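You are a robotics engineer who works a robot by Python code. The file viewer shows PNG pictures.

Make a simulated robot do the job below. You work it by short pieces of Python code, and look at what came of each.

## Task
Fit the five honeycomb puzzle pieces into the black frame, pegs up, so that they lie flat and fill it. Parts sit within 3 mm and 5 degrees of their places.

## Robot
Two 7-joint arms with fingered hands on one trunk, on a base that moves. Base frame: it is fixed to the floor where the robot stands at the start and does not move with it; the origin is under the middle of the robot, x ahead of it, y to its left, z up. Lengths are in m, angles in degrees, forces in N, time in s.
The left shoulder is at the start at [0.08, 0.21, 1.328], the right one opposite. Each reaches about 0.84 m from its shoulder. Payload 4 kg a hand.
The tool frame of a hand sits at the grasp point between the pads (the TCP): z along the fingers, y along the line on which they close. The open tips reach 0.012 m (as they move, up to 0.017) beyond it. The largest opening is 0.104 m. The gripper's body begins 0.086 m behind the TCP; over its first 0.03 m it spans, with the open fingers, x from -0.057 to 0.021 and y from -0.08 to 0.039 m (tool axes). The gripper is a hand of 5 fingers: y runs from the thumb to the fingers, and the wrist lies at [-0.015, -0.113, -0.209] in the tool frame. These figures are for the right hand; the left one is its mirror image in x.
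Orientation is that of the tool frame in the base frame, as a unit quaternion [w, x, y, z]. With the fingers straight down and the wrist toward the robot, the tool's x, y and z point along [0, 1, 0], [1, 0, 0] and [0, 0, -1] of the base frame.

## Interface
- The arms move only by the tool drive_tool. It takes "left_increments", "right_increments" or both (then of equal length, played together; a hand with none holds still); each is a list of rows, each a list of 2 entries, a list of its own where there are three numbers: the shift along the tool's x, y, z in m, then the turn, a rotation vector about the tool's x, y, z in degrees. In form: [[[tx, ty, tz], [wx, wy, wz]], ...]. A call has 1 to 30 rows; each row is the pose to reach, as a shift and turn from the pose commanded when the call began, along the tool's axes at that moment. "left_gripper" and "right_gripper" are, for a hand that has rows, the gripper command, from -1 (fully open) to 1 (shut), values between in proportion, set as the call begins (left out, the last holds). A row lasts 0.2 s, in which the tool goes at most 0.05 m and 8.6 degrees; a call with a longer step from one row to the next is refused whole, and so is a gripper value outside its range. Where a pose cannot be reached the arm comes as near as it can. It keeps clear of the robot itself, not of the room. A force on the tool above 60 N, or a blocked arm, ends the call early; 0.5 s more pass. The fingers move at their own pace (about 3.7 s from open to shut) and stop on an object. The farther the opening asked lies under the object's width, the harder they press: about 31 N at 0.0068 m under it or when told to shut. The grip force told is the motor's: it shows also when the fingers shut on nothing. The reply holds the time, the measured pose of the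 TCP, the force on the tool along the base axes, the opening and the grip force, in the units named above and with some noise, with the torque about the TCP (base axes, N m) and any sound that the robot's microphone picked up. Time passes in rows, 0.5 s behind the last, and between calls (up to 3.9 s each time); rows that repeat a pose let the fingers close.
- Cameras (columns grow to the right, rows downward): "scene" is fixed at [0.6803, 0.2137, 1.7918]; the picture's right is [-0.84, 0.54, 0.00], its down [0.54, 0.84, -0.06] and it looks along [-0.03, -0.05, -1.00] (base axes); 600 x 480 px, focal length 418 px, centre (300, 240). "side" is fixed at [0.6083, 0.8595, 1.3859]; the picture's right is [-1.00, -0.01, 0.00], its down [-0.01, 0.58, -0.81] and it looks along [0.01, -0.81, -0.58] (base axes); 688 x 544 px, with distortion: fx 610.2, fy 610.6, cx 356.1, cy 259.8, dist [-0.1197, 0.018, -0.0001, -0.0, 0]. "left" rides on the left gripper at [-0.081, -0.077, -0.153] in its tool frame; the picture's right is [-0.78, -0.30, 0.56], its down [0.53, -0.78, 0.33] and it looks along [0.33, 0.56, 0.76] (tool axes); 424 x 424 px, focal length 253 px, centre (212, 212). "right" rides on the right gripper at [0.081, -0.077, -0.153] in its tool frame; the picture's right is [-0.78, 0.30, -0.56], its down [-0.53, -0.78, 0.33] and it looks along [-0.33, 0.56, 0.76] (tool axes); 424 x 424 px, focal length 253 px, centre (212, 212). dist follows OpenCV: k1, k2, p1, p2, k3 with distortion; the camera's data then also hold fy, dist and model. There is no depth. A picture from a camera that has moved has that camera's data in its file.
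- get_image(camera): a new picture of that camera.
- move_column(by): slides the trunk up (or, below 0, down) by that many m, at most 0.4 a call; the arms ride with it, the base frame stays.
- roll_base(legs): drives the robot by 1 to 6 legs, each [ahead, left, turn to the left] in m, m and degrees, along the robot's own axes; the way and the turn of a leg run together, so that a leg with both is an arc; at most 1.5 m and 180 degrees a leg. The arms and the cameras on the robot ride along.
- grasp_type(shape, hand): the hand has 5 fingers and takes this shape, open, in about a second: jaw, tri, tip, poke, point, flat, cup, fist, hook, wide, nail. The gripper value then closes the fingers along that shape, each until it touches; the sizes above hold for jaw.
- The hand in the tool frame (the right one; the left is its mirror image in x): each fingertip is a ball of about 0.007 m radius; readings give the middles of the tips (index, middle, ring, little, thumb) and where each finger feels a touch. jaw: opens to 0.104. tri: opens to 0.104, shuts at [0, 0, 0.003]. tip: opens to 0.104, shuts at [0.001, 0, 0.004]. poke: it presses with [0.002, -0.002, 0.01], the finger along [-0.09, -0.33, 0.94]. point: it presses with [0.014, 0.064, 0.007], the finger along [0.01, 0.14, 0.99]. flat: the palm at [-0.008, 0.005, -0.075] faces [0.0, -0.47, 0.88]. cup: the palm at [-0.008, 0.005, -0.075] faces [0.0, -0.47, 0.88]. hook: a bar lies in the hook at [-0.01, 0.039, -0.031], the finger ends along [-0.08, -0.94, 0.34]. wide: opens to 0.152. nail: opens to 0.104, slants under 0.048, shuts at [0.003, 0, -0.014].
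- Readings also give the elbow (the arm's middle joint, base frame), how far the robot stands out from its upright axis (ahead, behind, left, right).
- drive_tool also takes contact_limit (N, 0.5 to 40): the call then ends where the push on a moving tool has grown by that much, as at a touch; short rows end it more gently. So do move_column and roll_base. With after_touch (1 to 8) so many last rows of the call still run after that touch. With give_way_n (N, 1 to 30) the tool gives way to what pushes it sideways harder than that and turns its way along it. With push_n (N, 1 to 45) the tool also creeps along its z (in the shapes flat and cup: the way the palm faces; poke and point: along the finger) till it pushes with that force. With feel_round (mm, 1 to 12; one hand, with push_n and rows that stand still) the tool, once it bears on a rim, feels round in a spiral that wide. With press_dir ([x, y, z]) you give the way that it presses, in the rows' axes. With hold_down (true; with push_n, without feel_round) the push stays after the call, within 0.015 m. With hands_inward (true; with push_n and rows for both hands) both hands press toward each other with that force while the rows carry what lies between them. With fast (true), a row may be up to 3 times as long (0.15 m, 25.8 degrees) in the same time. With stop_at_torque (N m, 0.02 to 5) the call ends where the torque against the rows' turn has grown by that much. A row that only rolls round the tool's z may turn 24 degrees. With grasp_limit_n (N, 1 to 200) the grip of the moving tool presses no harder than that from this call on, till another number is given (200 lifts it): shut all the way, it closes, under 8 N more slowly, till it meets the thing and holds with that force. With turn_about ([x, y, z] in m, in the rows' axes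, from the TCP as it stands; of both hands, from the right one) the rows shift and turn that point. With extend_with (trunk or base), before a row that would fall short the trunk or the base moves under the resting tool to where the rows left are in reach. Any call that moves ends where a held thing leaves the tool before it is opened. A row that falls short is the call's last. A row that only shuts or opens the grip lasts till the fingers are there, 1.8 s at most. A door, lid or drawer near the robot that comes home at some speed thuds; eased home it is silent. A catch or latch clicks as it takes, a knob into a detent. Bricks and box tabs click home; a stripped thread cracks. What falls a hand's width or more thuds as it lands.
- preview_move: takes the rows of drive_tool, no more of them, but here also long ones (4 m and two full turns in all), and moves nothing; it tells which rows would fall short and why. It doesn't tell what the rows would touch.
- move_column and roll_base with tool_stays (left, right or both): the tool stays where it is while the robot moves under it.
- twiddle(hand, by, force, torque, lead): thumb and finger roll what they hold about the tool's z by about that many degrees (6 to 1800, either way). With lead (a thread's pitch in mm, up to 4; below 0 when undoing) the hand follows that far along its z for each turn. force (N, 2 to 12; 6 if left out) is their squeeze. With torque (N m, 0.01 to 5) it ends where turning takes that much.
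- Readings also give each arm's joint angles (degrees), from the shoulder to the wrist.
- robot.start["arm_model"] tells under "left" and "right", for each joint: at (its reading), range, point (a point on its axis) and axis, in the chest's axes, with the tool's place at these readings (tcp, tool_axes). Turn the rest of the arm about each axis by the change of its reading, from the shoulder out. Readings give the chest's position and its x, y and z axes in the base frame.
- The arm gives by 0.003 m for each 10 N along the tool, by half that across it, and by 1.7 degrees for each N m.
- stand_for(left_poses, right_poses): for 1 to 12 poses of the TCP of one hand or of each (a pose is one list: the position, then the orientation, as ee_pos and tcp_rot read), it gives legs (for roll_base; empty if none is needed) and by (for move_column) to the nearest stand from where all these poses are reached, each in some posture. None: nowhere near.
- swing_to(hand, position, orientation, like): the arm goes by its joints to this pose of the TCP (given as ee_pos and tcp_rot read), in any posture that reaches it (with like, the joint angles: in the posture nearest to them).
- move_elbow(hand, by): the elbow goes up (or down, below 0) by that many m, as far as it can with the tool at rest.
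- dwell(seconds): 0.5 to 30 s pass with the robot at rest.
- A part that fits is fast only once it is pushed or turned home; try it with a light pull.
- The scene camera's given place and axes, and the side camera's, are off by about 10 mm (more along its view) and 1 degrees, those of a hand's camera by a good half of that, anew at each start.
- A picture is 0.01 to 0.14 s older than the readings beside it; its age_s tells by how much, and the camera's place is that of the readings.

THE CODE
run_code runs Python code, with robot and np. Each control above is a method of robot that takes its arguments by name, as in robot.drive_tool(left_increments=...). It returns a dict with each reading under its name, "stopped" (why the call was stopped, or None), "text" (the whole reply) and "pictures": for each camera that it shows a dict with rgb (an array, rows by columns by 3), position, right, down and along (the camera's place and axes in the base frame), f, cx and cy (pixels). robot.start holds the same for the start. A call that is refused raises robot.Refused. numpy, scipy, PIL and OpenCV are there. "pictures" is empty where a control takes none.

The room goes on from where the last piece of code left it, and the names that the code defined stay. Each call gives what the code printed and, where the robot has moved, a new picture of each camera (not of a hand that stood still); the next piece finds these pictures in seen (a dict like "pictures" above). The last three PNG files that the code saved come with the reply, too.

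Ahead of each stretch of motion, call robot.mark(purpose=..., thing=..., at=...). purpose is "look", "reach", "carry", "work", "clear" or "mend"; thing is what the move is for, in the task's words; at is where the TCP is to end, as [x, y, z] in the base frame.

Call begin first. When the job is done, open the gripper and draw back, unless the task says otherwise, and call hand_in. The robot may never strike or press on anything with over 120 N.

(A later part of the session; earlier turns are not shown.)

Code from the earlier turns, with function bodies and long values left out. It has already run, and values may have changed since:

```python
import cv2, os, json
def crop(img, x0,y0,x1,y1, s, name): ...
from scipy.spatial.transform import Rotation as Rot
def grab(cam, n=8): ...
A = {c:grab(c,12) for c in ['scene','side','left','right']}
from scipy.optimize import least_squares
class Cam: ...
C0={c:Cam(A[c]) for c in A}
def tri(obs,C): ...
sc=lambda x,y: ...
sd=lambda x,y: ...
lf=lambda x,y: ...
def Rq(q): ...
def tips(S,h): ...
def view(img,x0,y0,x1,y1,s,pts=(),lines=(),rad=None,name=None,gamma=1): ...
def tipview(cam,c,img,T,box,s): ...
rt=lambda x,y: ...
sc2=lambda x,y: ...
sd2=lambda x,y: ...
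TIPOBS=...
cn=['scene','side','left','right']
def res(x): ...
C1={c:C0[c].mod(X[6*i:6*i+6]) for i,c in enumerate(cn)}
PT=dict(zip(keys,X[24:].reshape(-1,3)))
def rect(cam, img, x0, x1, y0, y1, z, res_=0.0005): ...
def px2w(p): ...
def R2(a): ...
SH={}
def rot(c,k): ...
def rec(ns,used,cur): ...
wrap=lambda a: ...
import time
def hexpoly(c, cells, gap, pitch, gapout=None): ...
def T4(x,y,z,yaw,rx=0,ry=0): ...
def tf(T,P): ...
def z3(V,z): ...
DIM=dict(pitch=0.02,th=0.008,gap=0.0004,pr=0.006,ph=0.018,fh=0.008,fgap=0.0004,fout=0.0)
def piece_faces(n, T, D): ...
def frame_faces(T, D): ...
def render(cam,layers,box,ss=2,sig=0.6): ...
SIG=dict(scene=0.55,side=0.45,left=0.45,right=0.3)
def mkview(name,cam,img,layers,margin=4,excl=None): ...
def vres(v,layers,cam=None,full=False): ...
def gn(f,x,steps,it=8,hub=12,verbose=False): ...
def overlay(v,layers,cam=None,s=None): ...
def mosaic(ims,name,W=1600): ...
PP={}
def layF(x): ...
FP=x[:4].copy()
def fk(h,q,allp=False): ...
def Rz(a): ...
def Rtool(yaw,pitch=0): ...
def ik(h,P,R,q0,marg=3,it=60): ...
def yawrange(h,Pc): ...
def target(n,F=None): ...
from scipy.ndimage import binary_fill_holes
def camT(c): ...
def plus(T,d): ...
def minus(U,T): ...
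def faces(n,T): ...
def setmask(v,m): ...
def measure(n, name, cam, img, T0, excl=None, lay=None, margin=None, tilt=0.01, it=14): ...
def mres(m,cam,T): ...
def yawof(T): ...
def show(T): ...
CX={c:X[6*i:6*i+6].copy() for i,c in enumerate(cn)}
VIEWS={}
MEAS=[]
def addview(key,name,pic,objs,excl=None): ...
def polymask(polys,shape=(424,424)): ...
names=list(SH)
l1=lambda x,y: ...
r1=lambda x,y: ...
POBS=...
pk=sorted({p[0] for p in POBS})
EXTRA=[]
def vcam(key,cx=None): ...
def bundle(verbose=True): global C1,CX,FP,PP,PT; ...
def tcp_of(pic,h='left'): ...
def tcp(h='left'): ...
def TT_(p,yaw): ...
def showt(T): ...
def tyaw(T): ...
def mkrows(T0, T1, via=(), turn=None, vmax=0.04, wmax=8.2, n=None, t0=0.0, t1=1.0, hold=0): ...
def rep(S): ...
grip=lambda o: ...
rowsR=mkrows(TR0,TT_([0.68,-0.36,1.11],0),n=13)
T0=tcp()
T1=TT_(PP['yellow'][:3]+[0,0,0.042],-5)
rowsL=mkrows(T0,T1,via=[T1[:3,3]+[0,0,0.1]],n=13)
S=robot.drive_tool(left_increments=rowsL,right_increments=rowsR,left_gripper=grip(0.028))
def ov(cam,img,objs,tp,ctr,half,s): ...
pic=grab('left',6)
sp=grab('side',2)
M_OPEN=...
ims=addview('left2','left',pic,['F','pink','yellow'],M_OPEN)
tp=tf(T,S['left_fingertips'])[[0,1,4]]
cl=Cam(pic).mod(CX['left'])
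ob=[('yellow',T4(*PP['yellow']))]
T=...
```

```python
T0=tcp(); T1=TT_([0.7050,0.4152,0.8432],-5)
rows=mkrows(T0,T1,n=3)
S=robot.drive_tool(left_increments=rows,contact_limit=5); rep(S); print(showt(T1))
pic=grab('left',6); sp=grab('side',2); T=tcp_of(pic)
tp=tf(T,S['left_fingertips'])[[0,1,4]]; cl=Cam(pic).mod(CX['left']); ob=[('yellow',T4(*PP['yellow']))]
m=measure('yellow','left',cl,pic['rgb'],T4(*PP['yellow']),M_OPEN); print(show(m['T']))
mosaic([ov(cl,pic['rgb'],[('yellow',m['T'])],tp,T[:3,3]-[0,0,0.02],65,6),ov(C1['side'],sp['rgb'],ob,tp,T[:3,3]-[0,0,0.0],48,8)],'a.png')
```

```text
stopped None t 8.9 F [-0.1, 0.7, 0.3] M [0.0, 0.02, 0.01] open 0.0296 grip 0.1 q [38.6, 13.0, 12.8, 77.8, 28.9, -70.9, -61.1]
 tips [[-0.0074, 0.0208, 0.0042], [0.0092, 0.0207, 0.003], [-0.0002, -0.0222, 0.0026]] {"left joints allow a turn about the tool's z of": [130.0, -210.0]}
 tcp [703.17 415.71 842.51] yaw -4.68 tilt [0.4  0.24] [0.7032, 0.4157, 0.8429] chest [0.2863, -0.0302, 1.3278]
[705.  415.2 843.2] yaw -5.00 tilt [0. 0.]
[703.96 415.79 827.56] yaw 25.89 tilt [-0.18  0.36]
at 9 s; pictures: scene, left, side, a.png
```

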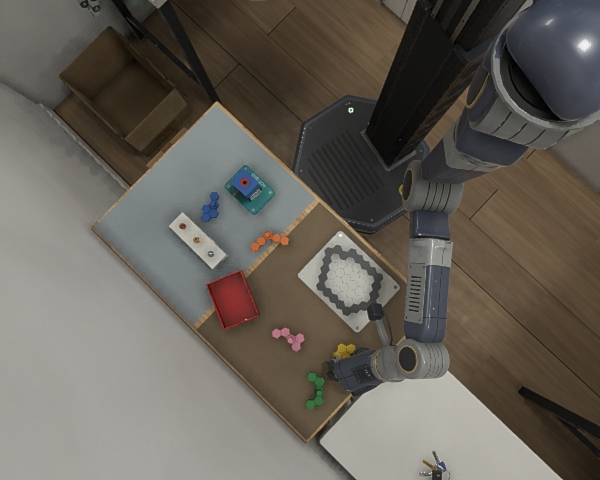

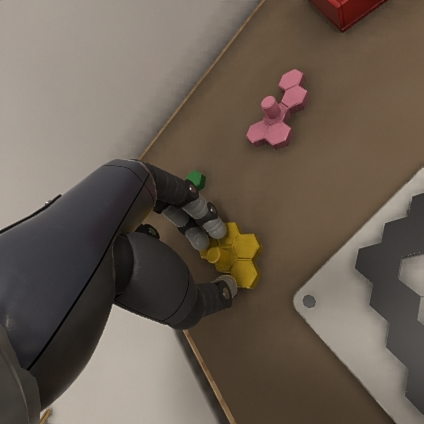

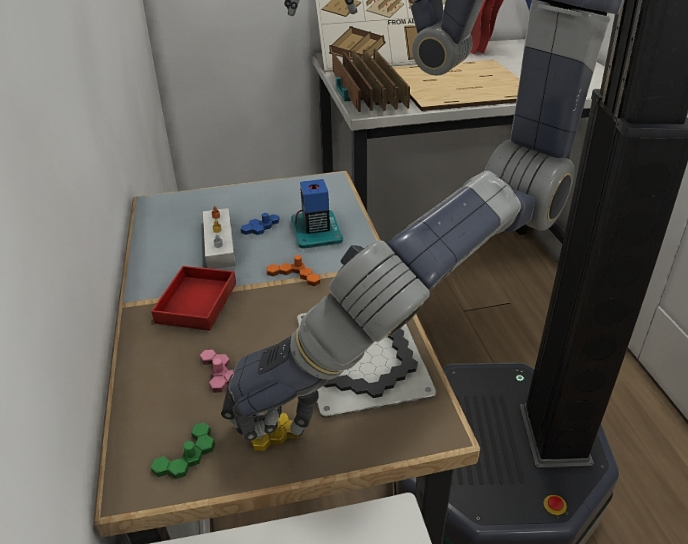

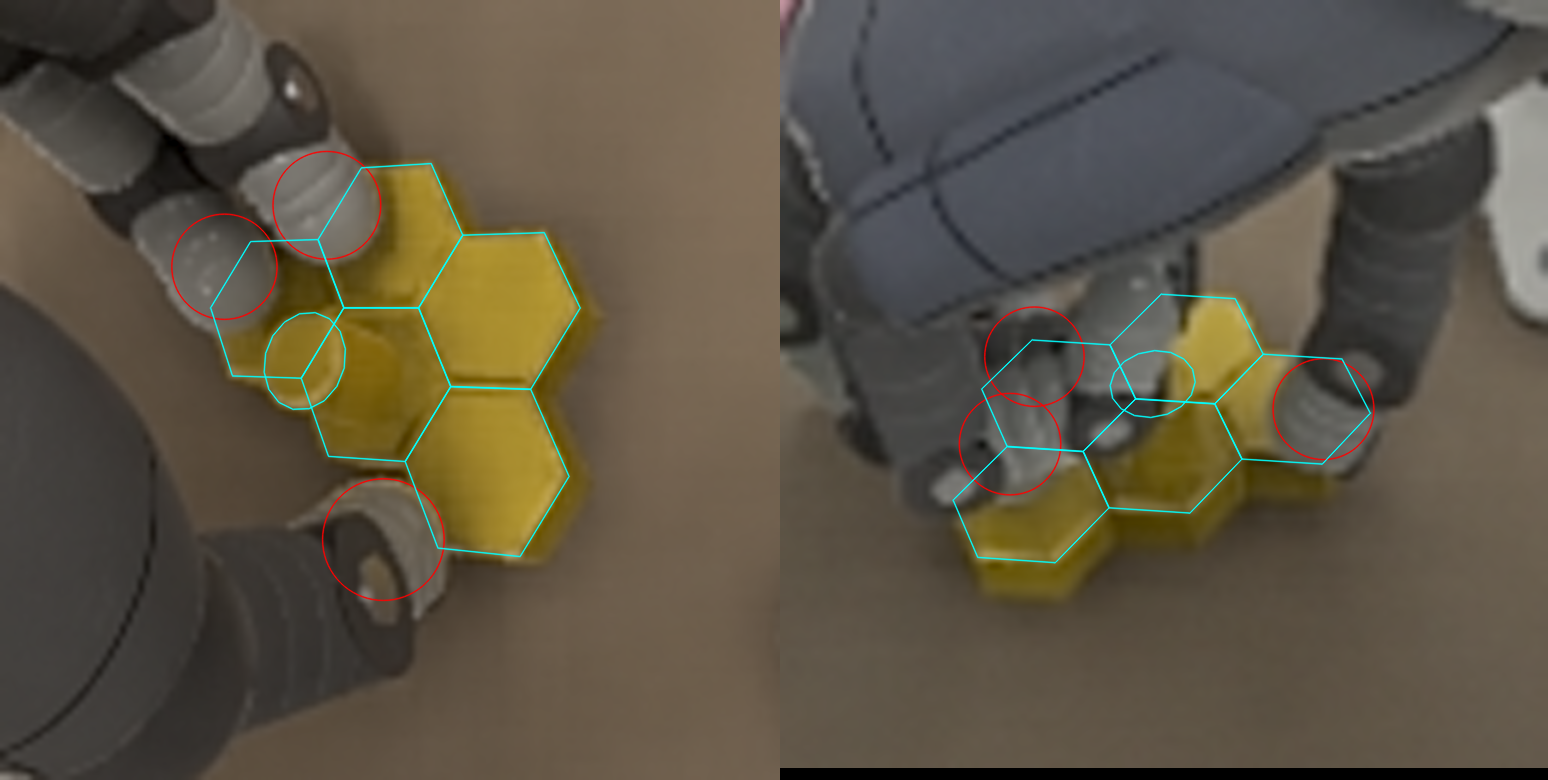

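```python
print(S['left_tcp_rot'],showt(np.block([[Rq(S['left_tcp_rot']),np.zeros((3,1))],[np.zeros((1,4))]])))
pic3=pic; mY0=m
Z=[[0,0,0],[0,0,0]]
S=robot.drive_tool(left_increments=[Z],left_gripper=1,grasp_limit_n=10); rep(S)
print(S['left_tcp_rot'],showt(np.block([[Rq(S['left_tcp_rot']),np.zeros((3,1))],[np.zeros((1,4))]])))
pic=grab('left',6); sp=grab('side',2); T=tcp_of(pic)
tp=tf(T,S['left_fingertips'])[[0,1,4]]; cl=Cam(pic).mod(CX['left'])
mosaic([ov(cl,pic['rgb'],[('yellow',m['T'])],tp,T[:3,3]-[0,0,0.02],65,6),ov(C1['side'],sp['rgb'],ob,tp,T[:3,3]-[0,0,0.0],48,8)],'a.png')
view(pic['rgb'],140,170,300,330,6,name='b.png',gamma=0.6);
```

```text
[-0.001, 0.735, 0.678, -0.003] [0. 0. 0.] yaw -4.62 tilt [0.33 0.15]
stopped None t 10.8 F [0.0, 0.3, 0.5] M [0.01, 0.01, -0.01] open 0.0041 grip 10.4 q [38.6, 13.0, 12.8, 77.9, 28.9, -70.9, -61.1]
 tips [[-0.0094, 0.008, 0.0033], [0.0092, 0.007, 0.0029], [-0.0006, -0.0098, 0.0019]] {'left_mean force': [0.13, 0.13, 0.14], 'left_touch': [[-0.0065, 0.0039, 0.004], [0.0051, 0.0041, 0.0038], None, None, [-0.0014, -0.0053, 0.0029]], 'right_mean force': [-0.12, 0.03, 0.02], "left joints allow a turn about the tool's z of": [130.0, -210.0]}
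 tcp [703.3  415.84 842.94] yaw -4.70 tilt [0.37 0.18] [0.7033, 0.4158, 0.8432] chest [0.2862, -0.0303, 1.3278]
[-0.001, 0.735, 0.678, -0.003] [0. 0. 0.] yaw -4.62 tilt [0.33 0.15]
at 11 s; pictures: scene, left, side, a.png, b.png
```

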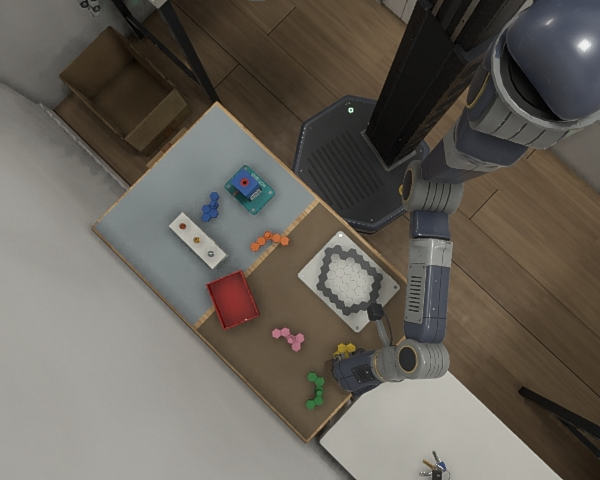

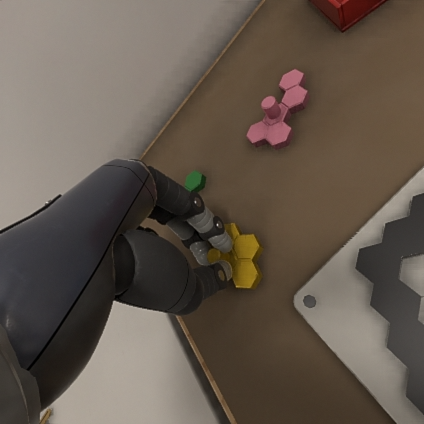

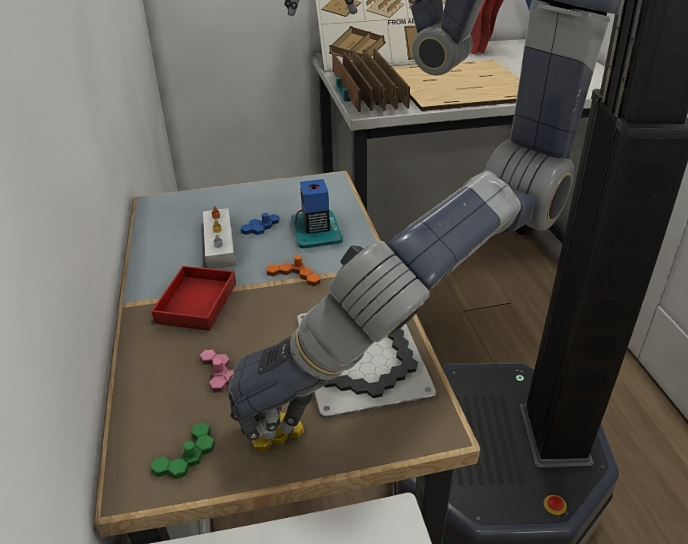

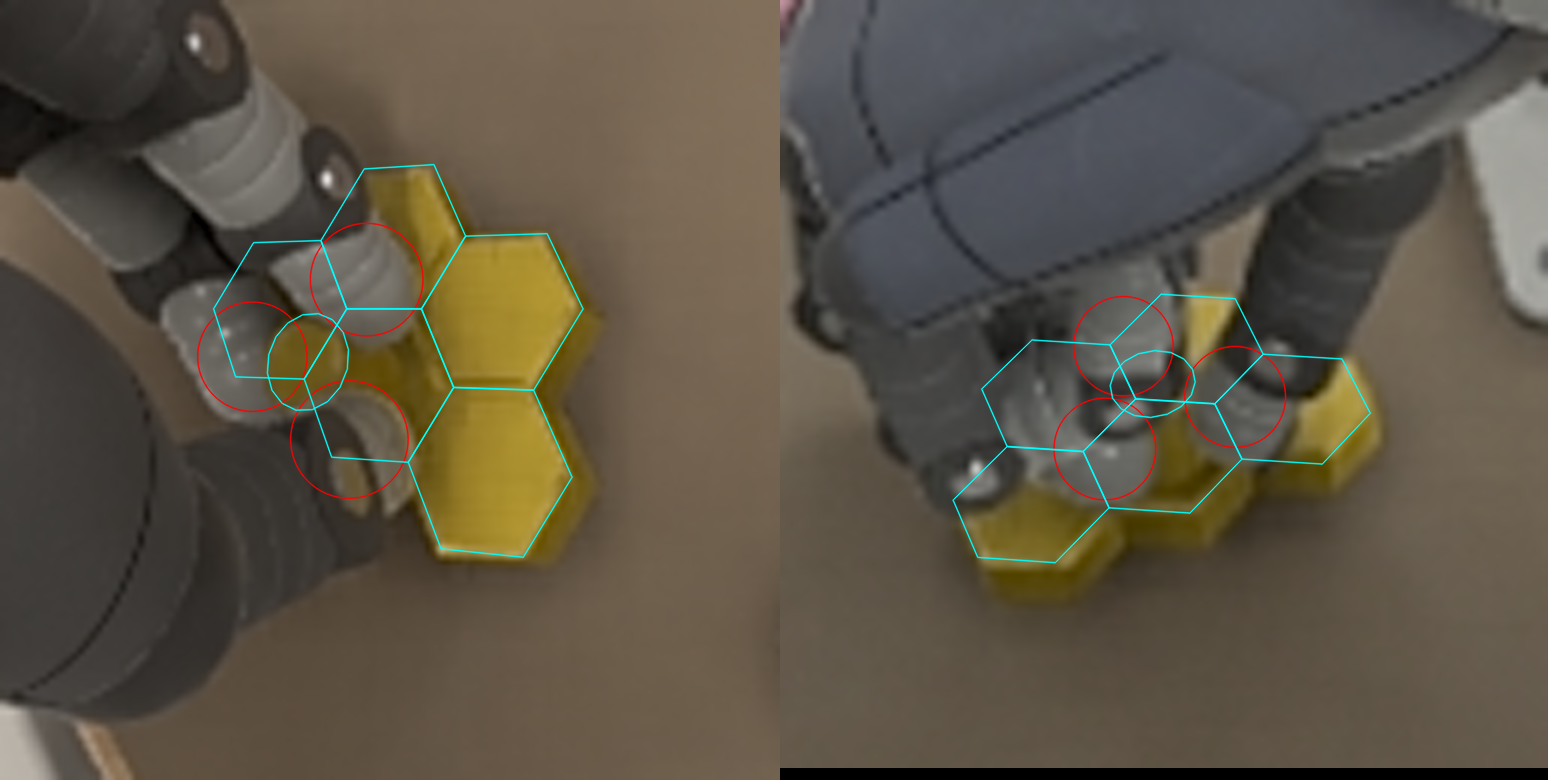

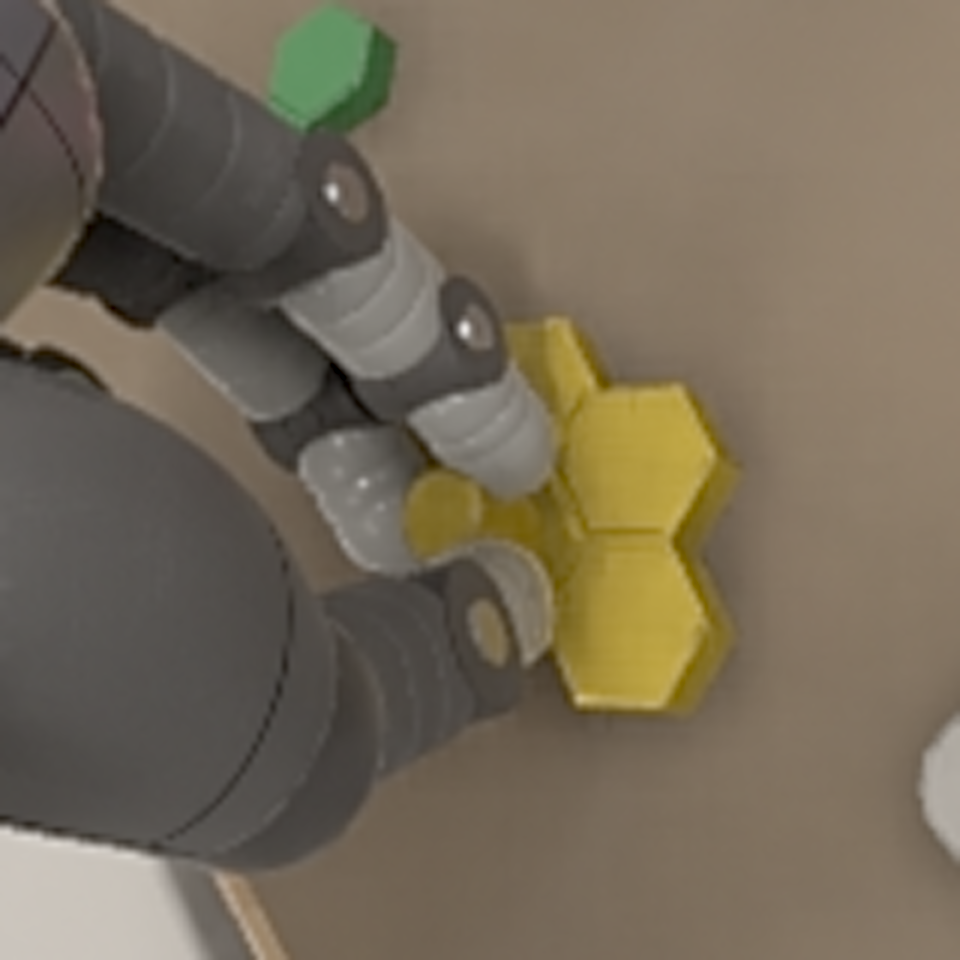

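```python
DIM['bev']=0.0006
_pc={}
def piece_local(n,D):
    key=(n,)+tuple(D[k] for k in('gap','pitch','th','pr','ph','bev'))
    if key in _pc: return _pc[key]
    sides=[];tops=[];bev=[];peg=[];b_=D['bev']
    for j,c in enumerate(SH[n]):
        V,free=hexpoly(c,SH[n],D['gap'],D['pitch']); an=np.radians(np.arange(6)*60-30); U=V-np.c_[np.cos(an),np.sin(an)]*b_/np.cos(np.pi/6)
        tops.append(((n,'top',j),z3(U,0)))
        for i in range(6):
            a,b=V[i],V[(i+1)%6]
            if free[i]: sides.append(((n,'side',i),np.array([[*a,-D['th']],[*b,-D['th']],[*b,-b_],[*a,-b_]])))
            bev.append(((n,'bev',i,free[i]),np.array([[*a,-b_],[*b,-b_],[*U[(i+1)%6],0],[*U[i],0]])))
    an=np.arange(17)*np.pi/8; V=np.c_[np.cos(an),np.sin(an)]*D['pr']*1.01
    for i in range(16):
        a,b=V[i],V[i+1]; peg.append(((n,'peg',i//2),np.array([[*a,0],[*b,0],[*b,D['ph']],[*a,D['ph']]])))
    _pc[key]=[sides,bev,tops,peg,[((n,'pegtop'),z3(V[:16],D['ph']))]]; return _pc[key]
def piece_faces(n,T,D): return [[(k,tf(T,P)) for k,P in L] for L in piece_local(n,D)]
def vres(v,layers,cam=None,full=False):
    # face colours by least squares; slow shading (shadows of the hand) is taken out by a smooth gain
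    cam=cam or v['cam']; r=render(cam,layers,v['box'],sig=SIG[v['name']]); bg=r['bg']; m=v['mask']
    first='ao' not in v
    if first:
        solid=1-bg-sum([x for k,x in r.items() if k!='bg' and k[1]=='line'],0*bg)
        yy,xx=np.mgrid[-1:1:bg.shape[0]*1j,-1:1:bg.shape[1]*1j]
        g=cv2.GaussianBlur(solid,(0,0),4); gy,gx=np.gradient(g)
        v['ao']=[g,cv2.GaussianBlur(solid,(0,0),9),gx*8,gy*8,xx,yy]
    xx,yy=v['ao'][4][m],v['ao'][5][m]
    cols=[x[m] for x in r.values()]+[(bg*a)[m] for a in v['ao']]
    for k,x in r.items():
        if k!='bg' and k[1]=='top': cols+=[x[m]*xx,x[m]*yy]
    Am=np.stack(cols,1).astype(np.float64)
    co=np.linalg.solve(Am.T@Am+1e-3*np.eye(Am.shape[1]),Am.T@v['y'])
    e=Am@co-v['y']
    E=np.zeros(m.shape+(3,),np.float32); E[m]=e
    if 'mw' not in v or v['mw'][1] is not m: v['mw']=(cv2.GaussianBlur(m.astype(np.float32),(0,0),2.5)[m][:,None],m)
    e=e-0.8*cv2.GaussianBlur(E,(0,0),2.5)[m]/v['mw'][0]
    if full:
        im=np.zeros(m.shape+(3,)); im[m]=Am@co; return im,e
    return e.ravel()
bp=lambda pts:[(140+x/6,170+y/6) for x,y in pts]
M_SHUT=polymask([[(0,215),(50,195),(115,155),(150,158)]+bp([(110,-5),(280,90),(365,125),(400,205),(455,270),(505,300),(520,360),(565,430),(560,485),(515,505),(470,490),(430,470),(405,505),(420,550),(480,528),(540,550),(565,600),(558,660),(528,712),(430,750),(380,830),(260,885),(100,870)])+[(115,308),(70,390),(45,424),(0,424)]])
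pic4=pic
for n,key in(('yellow','left2'),('pink','left2')):
    cam=vcam(key); x=np.r_[PP[n],0.0077,0.00045,0.0059,0.016,0.0006]
    def lay(x): return piece_faces(n,T4(*x[:4]),dict(th=x[4],gap=x[5],pr=x[6],ph=x[7],bev=x[8],pitch=0.02))
    v=mkview('left',cam,VIEWS[key]['img'],lay(x),excl=M_OPEN)
    x,sdx,rms=gn(lambda x:vres(v,lay(x)),x,[1e-4,1e-4,1e-4,0.003,2e-4,5e-5,1e-4,2e-4,5e-5],it=20)
    print(n,(x[:3]*1000).round(2),np.degrees(x[3]).round(2),(x[4:]*1000).round(2),(sdx*1000).round(2),round(rms,1))
for n in ('green','pink','yellow'):
    cam=C1['side']; x=np.r_[PP[n][[0,1,3]],0.0077,0.00045,0.0059,0.016,0.0006]
    def lay(x): return piece_faces(n,T4(x[0],x[1],PP[n][2],x[2]),dict(th=x[3],gap=x[4],pr=x[5],ph=x[6],bev=x[7],pitch=0.02))
    v=mkview('side',cam,A['side']['rgb'],lay(x))
    x,sdx,rms=gn(lambda x:vres(v,lay(x)),x,[1e-4,1e-4,0.003,2e-4,5e-5,1e-4,2e-4,5e-5],it=20)
    print(n,(x[:2]*1000).round(2),np.degrees(x[2]).round(2),(x[3:]*1000).round(2),round(rms,1))
m0=measure('yellow','left',Cam(pic3).mod(CX['left']),pic3['rgb'],T4(*PP['yellow']),M_OPEN); print(show(m0['T']))
m=measure('yellow','left',cl,pic['rgb'],T4(*PP['yellow']),M_SHUT); print(show(m['T']),m['rms'])
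im,e=vres(m['v'],faces('yellow',m['T']),full=True)
mosaic([overlay(m['v'],faces('yellow',m['T']),s=8),view(im,0,0,im.shape[1],im.shape[0],8)],'a.png')
```

```text
yellow [704.83 415.61 828.92] 26.04 [ 6.73  0.29  6.17 15.05  1.23] [0.13 0.1  0.29 0.98 0.33 0.04 0.07 0.25 0.04] 5.1
pink [788.05 317.37 829.84] -24.98 [ 8.4   0.24  5.97 14.9   1.05] [0.16 0.03 0.17 0.8  0.24 0.03 0.03 0.07 0.03] 4.3
green [797.5  445.72] -5.62 [ 8.59  0.31  5.87 14.98  1.17] 3.7
pink [789.45 316.45] -24.96 [ 8.76  0.23  5.76 14.76  1.06] 4.5
yellow [705.08 415.06] 25.97 [ 7.75  0.56  5.49 14.84  1.11] 5.4
[704.14 415.95 827.93] yaw 26.18 tilt [0.04 0.4 ]
[703.14 416.   829.74] yaw 27.53 tilt [ 0.09 -0.33] 5.047961334472456
at 11 s; pictures: a.png
```

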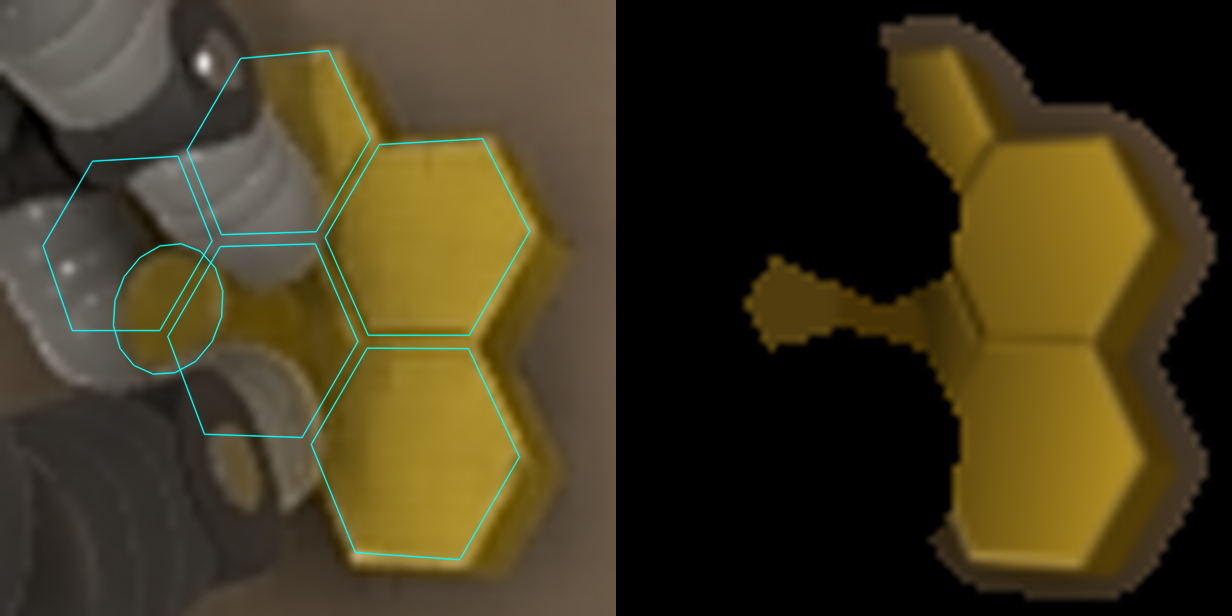

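```python
DIM.update(th=0.0082,gap=0.00028,pr=0.00595,ph=0.015,bev=0.0011)
t=time.time()
M1=polymask([[(150,240),(178,250),(190,272),(215,305),(238,314),(250,335),(260,360),(150,360)]])
VIEWS['left3']=dict(name='left',nom=Cam(pic3),img=pic3['rgb'])
todo=[(m['key'],m['n']) for m in MEAS]+[('left3',n) for n in('F','pink','yellow')]; MEAS=[]
for key,n in todo:
    V=VIEWS[key]; m=measure(n,V['name'],vcam(key),V['img'],T4(*(FP if n=='F' else PP[n])),{'left1':M1,'left2':M_OPEN,'left3':M_OPEN}.get(key)); m['key']=key; MEAS.append(m)
    print(key,n,show(m['T']),round(m['rms'],1))
def bundle(verbose=True,hn=0.0008):
    global CX,FP,PP,PT,C1,NZ
    hv=[k for k in VIEWS if VIEWS[k]['name'] in('left','right')]
    def unpack(x):
        cx={c:x[6*i:6*i+6] for i,c in enumerate(cn)}; fp=x[24:28]; zt=x[28]
        pp={n:np.r_[x[29+3*i:31+3*i],zt,x[31+3*i]] for i,n in enumerate(names)}
        pt=dict(zip(pk,x[44:44+3*len(pk)].reshape(-1,3))); nz=dict(zip(hv,x[44+3*len(pk):].reshape(-1,6)))
        return cx,fp,pp,pt,nz
    def f(x):
        cx,fp,pp,pt,nz=unpack(x); cams={k:vcam(k,cx) for k in VIEWS}; r=[]
        for k in hv: cams[k].t=cams[k].t+nz[k][:3]; cams[k].R=Rot.from_rotvec(nz[k][3:]).as_matrix()@cams[k].R; r.append(nz[k]/np.r_[[hn]*3,[hn*1.5]*3])
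        for m in MEAS: r.append(mres(m,cams[m['key']],T4(*(fp if m['n']=='F' else pp[m['n']]))))
        for k,key,uv in POBS: r.append((cams[key].proj(pt[k])-uv)/(0.25 if k[0] in 'sh' else 0.5))
        for c,p,uv in TIPOBS: r.append((C0[c].mod(cx[c]).proj(p)-uv)/1.5)
        for i,c in enumerate(cn):
            k=1 if i<2 else 0.55; r.append(cx[c]/(np.array([.007,.007,.012,.012,.012,.012])*k))
        for g in (['s1','s2','s3','s4'],['w1','w2','w3','w4'],['r1','r2','r3','r4'],['h1','h2','h3']):
            z=np.array([pt[k][2] for k in g]); r.append((z-z.mean())/0.0001)
        for e in EXTRA: r.append(np.atleast_1d(e(cx,fp,pp,cams)))
        return np.concatenate(r)
    x0=np.r_[np.concatenate([CX[c] for c in cn]),FP,PP['pink'][2],np.concatenate([PP[n][[0,1,3]] for n in names]),np.concatenate([PT[k] for k in pk]),np.zeros(6*len(hv))]
    s=least_squares(f,x0,loss='soft_l1',f_scale=1.5,x_scale='jac',max_nfev=20)
    CX,FP,PP,PT,NZ=unpack(s.x); sd_=np.sqrt(np.diag(np.linalg.inv(s.jac.T@s.jac)))
    C1={c:C0[c].mod(CX[c]) for c in cn}
    if verbose:
        print('cost',round(s.cost,1),len(s.fun))
        for i,c in enumerate(cn): print(c,(CX[c][:3]*1000).round(2),np.degrees(CX[c][3:]).round(2),(sd_[6*i:6*i+3]*1000).round(2))
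        for k in hv: print(k,(NZ[k][:3]*1000).round(2),np.degrees(NZ[k][3:]).round(2))
        print('F',show(T4(*FP)),(sd_[24:27]*1000).round(2))
        for n in names: print(n,show(T4(*PP[n])))
bundle(); print(time.time()-t)
```

```text
scene0 F [595.9  330.18 823.67] yaw -76.71 tilt [ 0.34 -0.4 ] 6.4
scene0 green [797.63 446.83 827.72] yaw -6.18 tilt [-0.16 -0.54] 4.0
scene0 pink [789.33 316.91 827.85] yaw -25.32 tilt [-0.57  0.31] 4.9
scene0 yellow [705.08 415.62 826.88] yaw 25.81 tilt [-0.01 -0.02] 5.6
scene0 orange [705.62  91.53 827.4 ] yaw 8.25 tilt [0.08 0.15] 7.5
scene0 blue [772.47 -37.93 827.17] yaw -4.33 tilt [-0.16  0.25] 4.3
side0 F [595.99 330.33 824.55] yaw -76.72 tilt [0.11 0.04] 6.6
side0 green [797.09 446.59 828.45] yaw -5.65 tilt [ 0.12 -0.03] 3.7
side0 pink [789.01 317.49 828.41] yaw -24.98 tilt [ 0.1  -0.05] 4.8
side0 yellow [705.21 414.33 826.66] yaw 26.02 tilt [ 0.38 -0.4 ] 5.9
side0 orange [705.58  91.01 827.51] yaw 9.07 tilt [-0.1   0.14] 6.7
side0 blue [772.94 -37.86 827.15] yaw -3.44 tilt [-0.16 -0.01] 5.4
left0 F [597.03 330.35 823.04] yaw -76.71 tilt [-0.06 -0.03] 8.6
left0 green [798.72 447.   827.38] yaw -5.94 tilt [-0.12 -0.25] 3.2
left0 pink [790.9  317.62 827.05] yaw -25.35 tilt [-0.1  -0.03] 4.7
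left0 orange [706.49  91.67 827.09] yaw 8.35 tilt [-0.37  0.04] 6.5
right0 pink [788.37 317.24 828.6 ] yaw -25.33 tilt [0.12 0.14] 5.9
right0 orange [705.65  91.95 827.22] yaw 8.46 tilt [-0.27  0.05] 8.1
left1 F [596.02 330.4  823.15] yaw -76.68 tilt [0.31 0.03] 5.9
left1 green [797.23 446.5  827.3 ] yaw -5.54 tilt [-0.03 -0.15] 4.7
left1 pink [788.42 317.46 828.41] yaw -24.98 tilt [-0.52 -0.03] 5.1
left1 orange [705.63  91.74 826.87] yaw 8.62 tilt [-0.18 -0.02] 6.0
left1 yellow [705.03 416.42 826.5 ] yaw 25.67 tilt [-0.23  0.55] 5.1
right1 blue [773.55 -37.26 827.28] yaw -4.26 tilt [-0.14  0.21] 5.5
left2 F [595.81 330.26 826.32] yaw -76.70 tilt [0.67 0.01] 3.8
left2 pink [788.14 317.38 829.75] yaw -24.96 tilt [-0.19 -0.15] 4.5
left2 yellow [704.84 415.63 828.78] yaw 26.10 tilt [0.16 0.21] 5.3
left3 F [595.26 331.04 825.45] yaw -76.70 tilt [-0.07 -0.77] 4.4
left3 pink [787.95 317.9  828.48] yaw -24.96 tilt [-0.22 -0.15] 4.7
left3 yellow [704.5  416.33 827.81] yaw 25.97 tilt [-0.13  0.32] 6.1
cost 72.0 431
scene [ 2.89 -1.02 13.96] [ 0.9  -1.02 -0.07] [3.32 3.24 1.15]
side [0.28 2.63 0.67] [0.12 0.24 0.82] [1.57 0.92 1.07]
left [-2.33  0.65  1.32] [-0.48 -0.23 -0.24] [0.65 0.57 0.75]
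right [-0.01 -4.15 -5.31] [ 0.04 -0.01  0.06] [0.81 0.87 1.08]
left0 [-0.04  0.26  0.42] [0.01 0.01 0.  ]
right0 [ 0.56 -0.05  0.44] [-0.01 -0.04 -0.01]
left1 [ 0.04 -0.11  0.51] [ 0.05 -0.02  0.  ]
right1 [-0.7   0.44 -0.14] [0.01 0.04 0.01]
left2 [-0.15 -0.04 -0.96] [ 0.   -0.02 -0.  ]
left3 [ 0.44 -0.51 -0.08] [-0.06  0.03  0.01]
F [595.76 330.2  824.63] yaw -76.64 tilt [0. 0.] [0.58 0.64 0.76]
green [796.8  446.48 828.38] yaw -5.66 tilt [0. 0.]
pink [788.69 317.37 828.38] yaw -24.98 tilt [0. 0.]
yellow [704.62 415.64 828.38] yaw 26.03 tilt [0. 0.]
orange [705.32  91.89 828.38] yaw 8.64 tilt [0. 0.]
blue [772.47 -36.7  828.38] yaw -3.97 tilt [0. 0.]
40.4002742767334
at 11 s; pictures: none, as the robot has not moved
```

```python
def fitpose(name,cam,img,T0,lay,sig,excl=None,fill=False,margin=3,it=16,Tinit=None,arm=0.03):
    T=(T0 if Tinit is None else Tinit).copy(); px=np.linalg.norm(T[:3,3]-cam.t)/cam.fx
    st=np.r_[[px*0.15]*3,[px*0.15/arm]*3]; Pr=np.diag(1/np.array(sig)**2)
    for i in range(it):
        if i in(0,3,7):
            v=mkview(name,cam,img,lay(T),margin=margin); b=v['box']; m=v['mask']
            if fill: m=binary_fill_holes(m)
            if excl is not None: m=m&~excl[b[1]:b[3],b[0]:b[2]]
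            setmask(v,m)
        r=vres(v,lay(T)); J=np.stack([(vres(v,lay(plus(T,e*st)))-vres(v,lay(plus(T,-e*st))))/2/(e@st) for e in np.eye(6)],1)
        w=1/np.maximum(1,np.abs(r)/10)/(20*max(20,(np.minimum(r**2,900)).mean())); H=J.T@(J*w[:,None]); g=J.T@(r*w)
        d=-np.linalg.solve(H+Pr,g+Pr@minus(T,T0)); T=plus(T,d*1.3)
        if i>=3 and np.abs(d/st).max()<0.08: break
    return dict(T=T,v=v,rms=np.sqrt((r**2).mean()),sd=np.sqrt(np.diag(np.linalg.inv(H+Pr))))
inv=np.linalg.inv
m=fitpose('left',Cam(pic4).mod(CX['left']),pic4['rgb'],T4(*PP['yellow']),lambda T:faces('yellow',T),[.01,.01,.0003,.003,.003,.3],M_SHUT)
print(show(m['T']),m['sd']*1000)
HOLD=inv(tcp_of(pic4))@m['T']; print(HOLD.round(4))
Tt=T4(*target('yellow')); Tg=Tt@inv(HOLD); print(show(Tt),showt(Tg))
T0=tcp(); T1=Tg.copy(); T1[2,3]+=0.0105
rows=mkrows(T0,T1,via=[T0[:3,3]+[0,0,0.07],T1[:3,3]+[0,0,0.05]],t0=0.1,t1=0.9,vmax=0.028); print(len(rows))
pv=robot.preview_move(left_increments=rows)['text']; print(pv)
if pv.startswith('every row'):
    robot.mark(purpose='carry',thing='yellow puzzle piece',at=Tg[:3,3].tolist())
    S=robot.drive_tool(left_increments=rows); rep(S); print(showt(T1))
```

```text
[703.81 416.77 828.87] yaw 27.46 tilt [0.06 0.01] [0.11244982 0.08333516 0.22706791 2.87250004 2.83845032 2.40094218]
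[[ 5.323e-01  8.466e-01 -3.400e-03  1.000e-03]
 [ 8.466e-01 -5.323e-01 -5.100e-03  5.000e-04]
 [-6.100e-03 -2.000e-04 -1.000e+00  1.410e-02]
 [ 0.000e+00  0.000e+00  0.000e+00  1.000e+00]]
[575.92 263.82 832.83] yaw 103.36 tilt [0. 0.] [576.69 263.09 846.9 ] yaw 71.20 tilt [-0.09  0.34]
13
every row is in reach
left fingertips at the last pose, as now bent (base frame): [[0.587, 0.268, 0.853], [0.57, 0.273, 0.853], [0.55, 0.266, 0.916], [0.539, 0.268, 0.922], [0.574, 0.254, 0.854]]
stopped None t 14.5 F [1.0, 0.2, -0.5] M [0.0, 0.01, -0.02] open 0.0031 grip 10.1 q [29.9, -26.6, -21.8, 110.8, -43.6, -69.9, 69.2]
 tips [[-0.0097, 0.0074, 0.0043], [0.0085, 0.0062, 0.0036], [0.0005, -0.0102, 0.0026]] {'left_touch': [[-0.0054, 0.0054, 0.0038], [0.0048, 0.003, 0.0025], None, None, [0.0, -0.0045, 0.0025]], "left joints allow a turn about the tool's z of": [230.0, -50.0]}
 tcp [578.47 265.18 855.06] yaw 71.25 tilt [-0.16  0.29] [0.5769, 0.2651, 0.8564] chest [0.283, -0.0314, 1.3272]
[576.69 263.09 857.4 ] yaw 71.20 tilt [-0.09  0.34]
at 14 s; pictures: scene, left, side
```

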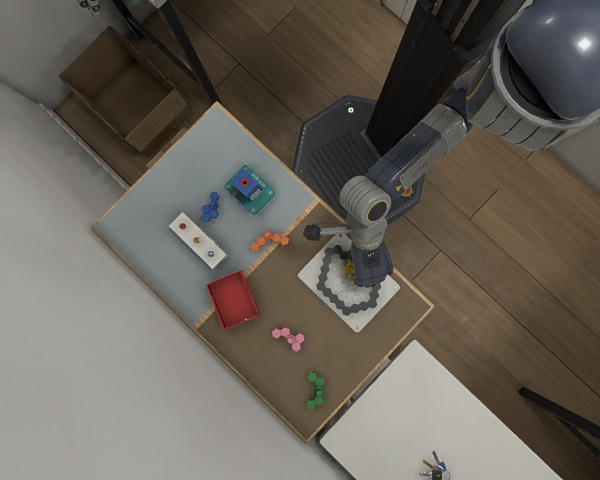

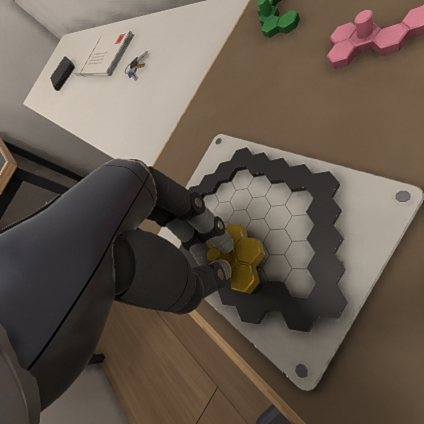

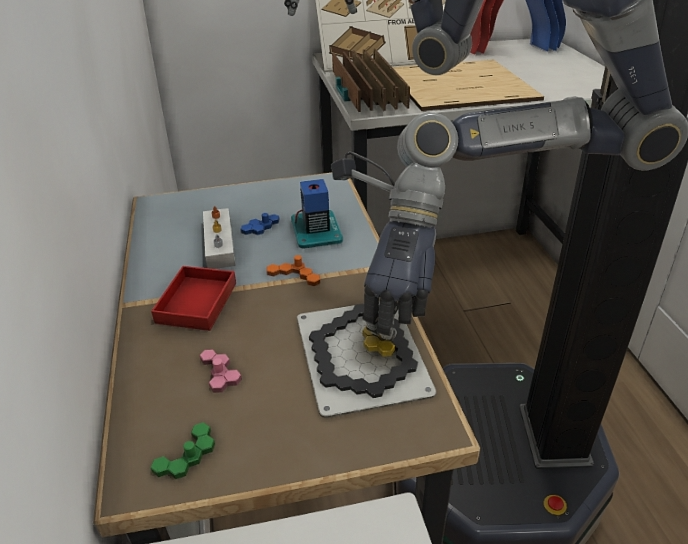

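```python
PLACED={}
def static(Tw=np.eye(4),skip=None):
    F=faces('F',Tw@T4(*FP)); Ps=[faces(n,Tw@T) for n,T in PLACED.items() if n!=skip]
    return [F[0],F[1]+sum([p[0] for p in Ps],[]),F[2]]+[sum([p[i] for p in Ps],[]) for i in(1,2,3,4)]
def silh(cam,layers,shape,grow=3):
    m=np.zeros(shape,np.uint8)
    for L in layers:
        for k,P in L: cv2.fillConvexPoly(m,np.round(cam.proj(P)-0.5).astype(np.int32),1)
    return cv2.dilate(m,cv2.getStructuringElement(cv2.MORPH_ELLIPSE,(2*grow+1,)*2))>0
def locate(pic,excl):
    # correction W (reading -> world) of the hand camera from the frame it sees
    cam=Cam(pic).mod(CX['left']); Tc=T4(*tf(T4(*FP),[0.055,0,0]),0)
    m=fitpose('left',cam,pic['rgb'],Tc,lambda T:static(T@inv(Tc)),[.001,.001,.001,.0015,.0015,.003],excl,fill=True,margin=3,arm=0.06,it=10)
    W=Tc@inv(m['T']); U=W@camT(cam); cam.R=U[:3,:3]; cam.t=U[:3,3]
    print(' hand corr',(-minus(m['T'],Tc)[:3]*1000).round(2),np.degrees(-minus(m['T'],Tc)[3:]).round(2),'sd',(m['sd'][:3]*1000).round(2),round(m['rms'],1))
    return cam,W
def handmask(cam,T,S,shape,grow=0.002):
    # rough capsule model of the left hand in the shape tri
    tp=np.array(S['left_fingertips']); m=np.zeros(shape,np.uint8)
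    ch=[([tp[0]+[0,0,0.001],tp[0]+[0,0.016,-0.010],[-0.008,0.034,-0.03],[-0.010,0.028,-0.085]],0.008),
        ([tp[1]+[0,0,0.001],tp[1]+[0,0.017,-0.008],[0.009,0.040,-0.03],[0.010,0.03,-0.085]],0.008),
        ([tp[4]+[0,0,0.001],tp[4]+[0,-0.013,-0.015],[-0.003,-0.035,-0.05]],0.009),([[-0.003,-0.035,-0.05],[-0.005,-0.03,-0.1]],0.017),
        ([tp[2],[0.026,0.0,-0.035],[0.028,0.026,-0.03],[0.03,0.028,-0.085]],0.009),([tp[3],[0.04,-0.003,-0.042],[0.045,0.018,-0.04],[0.048,0.02,-0.085]],0.009),
        ([[0.0,0.015,-0.095],[0.0,-0.06,-0.15]],0.027),([[0.035,0.015,-0.095],[0.03,-0.06,-0.15]],0.027),([[0.015,-0.06,-0.15],[0.015,-0.113,-0.209]],0.04)]
    for pts,r in ch:
        pts=tf(T,np.array(pts,float))
        for a,b in zip(pts[:-1],pts[1:]):
            for s_ in np.linspace(0,1,10):
                p=a+(b-a)*s_; cv2.circle(m,tuple(int(i) for i in np.round(cam.proj(p)-0.5)),int(round((r+grow)*cam.fx/((p-cam.t)@cam.R[:,2]))),1,-1)
    return m>0
def fitheld(n,views,T0,sig,it=12):
    T=T0.copy(); st=np.r_[[1.2e-4]*3,[0.004]*3]; Pr=np.diag(1/np.array(sig)**2); SS=static()
    for i in range(it):
        if i in(0,3,7):
            vs=[mkview(name,cam,img,faces(n,T),margin=3,excl=ex) for name,cam,img,ex in views]; vs=[v for v in vs if v['mask'].sum()>120]
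            for v in vs:
                b=v['box']; ok=lambda q:q[:,0].max()>b[0] and q[:,0].min()<b[2] and q[:,1].max()>b[1] and q[:,1].min()<b[3]
                v['st']=[[(k,P) for k,P in L if ok(v['cam'].proj(P))] for L in SS]
        f=lambda T:np.concatenate([vres(v,v['st']+faces(n,T)) for v in vs])
        r=f(T); J=np.stack([(f(plus(T,e*st))-f(plus(T,-e*st)))/2/(e@st) for e in np.eye(6)],1)
        w=1/np.maximum(1,np.abs(r)/10)/(20*max(20,(np.minimum(r**2,900)).mean())); H=J.T@(J*w[:,None]); g=J.T@(r*w)
        d=-np.linalg.solve(H+Pr,g+Pr@minus(T,T0)); T=plus(T,d*1.3)
        if i>=3 and np.abs(d/st).max()<0.1: break
    sd_=np.sqrt(np.diag(inv(H+Pr))); print(' held',[v['name'] for v in vs],show(T),'sd',(sd_[:3]*1000).round(2),np.degrees(sd_[3:]).round(2),round(np.sqrt((r**2).mean()),1))
    return T
def dim(img,ex): 
    e=cv2.morphologyEx(ex.astype(np.uint8),cv2.MORPH_GRADIENT,np.ones((2,2),np.uint8))>0; o=img.copy(); o[e&ex]=[120,0,120]; return o
def check(n,use=('left','side'),sig=[.0007,.0007,.0007,.02,.02,.05]):
    global pic,sp,cl,W,Th,Tp,views
    pic=grab('left',8); sp=grab('side',3); Tr=tcp_of(pic)
    cl,W=locate(pic,M_SHUT|silh(Cam(pic).mod(CX['left']),faces(n,Tr@HOLD),(424,424),4))
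    Th=W@Tr; print(' pred',show(Th@HOLD))
    hm=handmask(C1['side'],Th,S,(544,688)); views=[('left',cl,pic['rgb'],M_SHUT),('side',C1['side'],sp['rgb'],hm)]
    if 'scene' in use: cp=grab('scene',3); views.append(('scene',C1['scene'],cp['rgb'],handmask(C1['scene'],Th,S,(480,600))))
    Tp=fitheld(n,[v for v in views if v[0] in use],Th@HOLD,sig); print(' goal',show(T4(*target(n))))
    ob=[('F',T4(*FP)),(n,Tp)]
    mosaic([ov(cl,pic['rgb'],ob,None,Tp[:3,3],65,6),ov(C1['side'],dim(sp['rgb'],hm),ob,None,Tp[:3,3],48,8),ov(cl,pic['rgb'],[],None,Tp[:3,3],65,6),ov(C1['side'],sp['rgb'],[],None,Tp[:3,3],48,8)],'a.png')
t=time.time(); check('yellow'); print(time.time()-t)
fitheld('yellow',views[:1],Th@HOLD,[.0007,.0007,.0003,.003,.003,.05]); fitheld('yellow',views[1:],Th@HOLD,[.002,.002,.0003,.003,.003,.05]);
```

```text
hand corr [-0.35  0.79  0.76] [ 0.16 -0.07 -0.01] sd [0.01 0.04 0.07] 5.7
 pred [577.35 266.68 841.69] yaw 103.40 tilt [-0.14 -0.21]
 held ['left', 'side'] [577.42 266.72 841.52] yaw 95.17 tilt [0.71 2.1 ] sd [0.08 0.11 0.13] [0.37 0.33 0.18] 6.0
 goal [575.92 263.82 832.83] yaw 103.36 tilt [0. 0.]
13.42537522315979
 held ['left'] [576.71 266.91 841.65] yaw 96.93 tilt [-0.11 -0.12] sd [0.13 0.17 0.27] [0.17 0.17 0.34] 7.0
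 held ['side'] [577.57 267.52 841.65] yaw 94.17 tilt [-0.15 -0.15] sd [0.13 0.36 0.3 ] [0.17 0.17 0.39] 5.5
at 14 s; pictures: a.png
```

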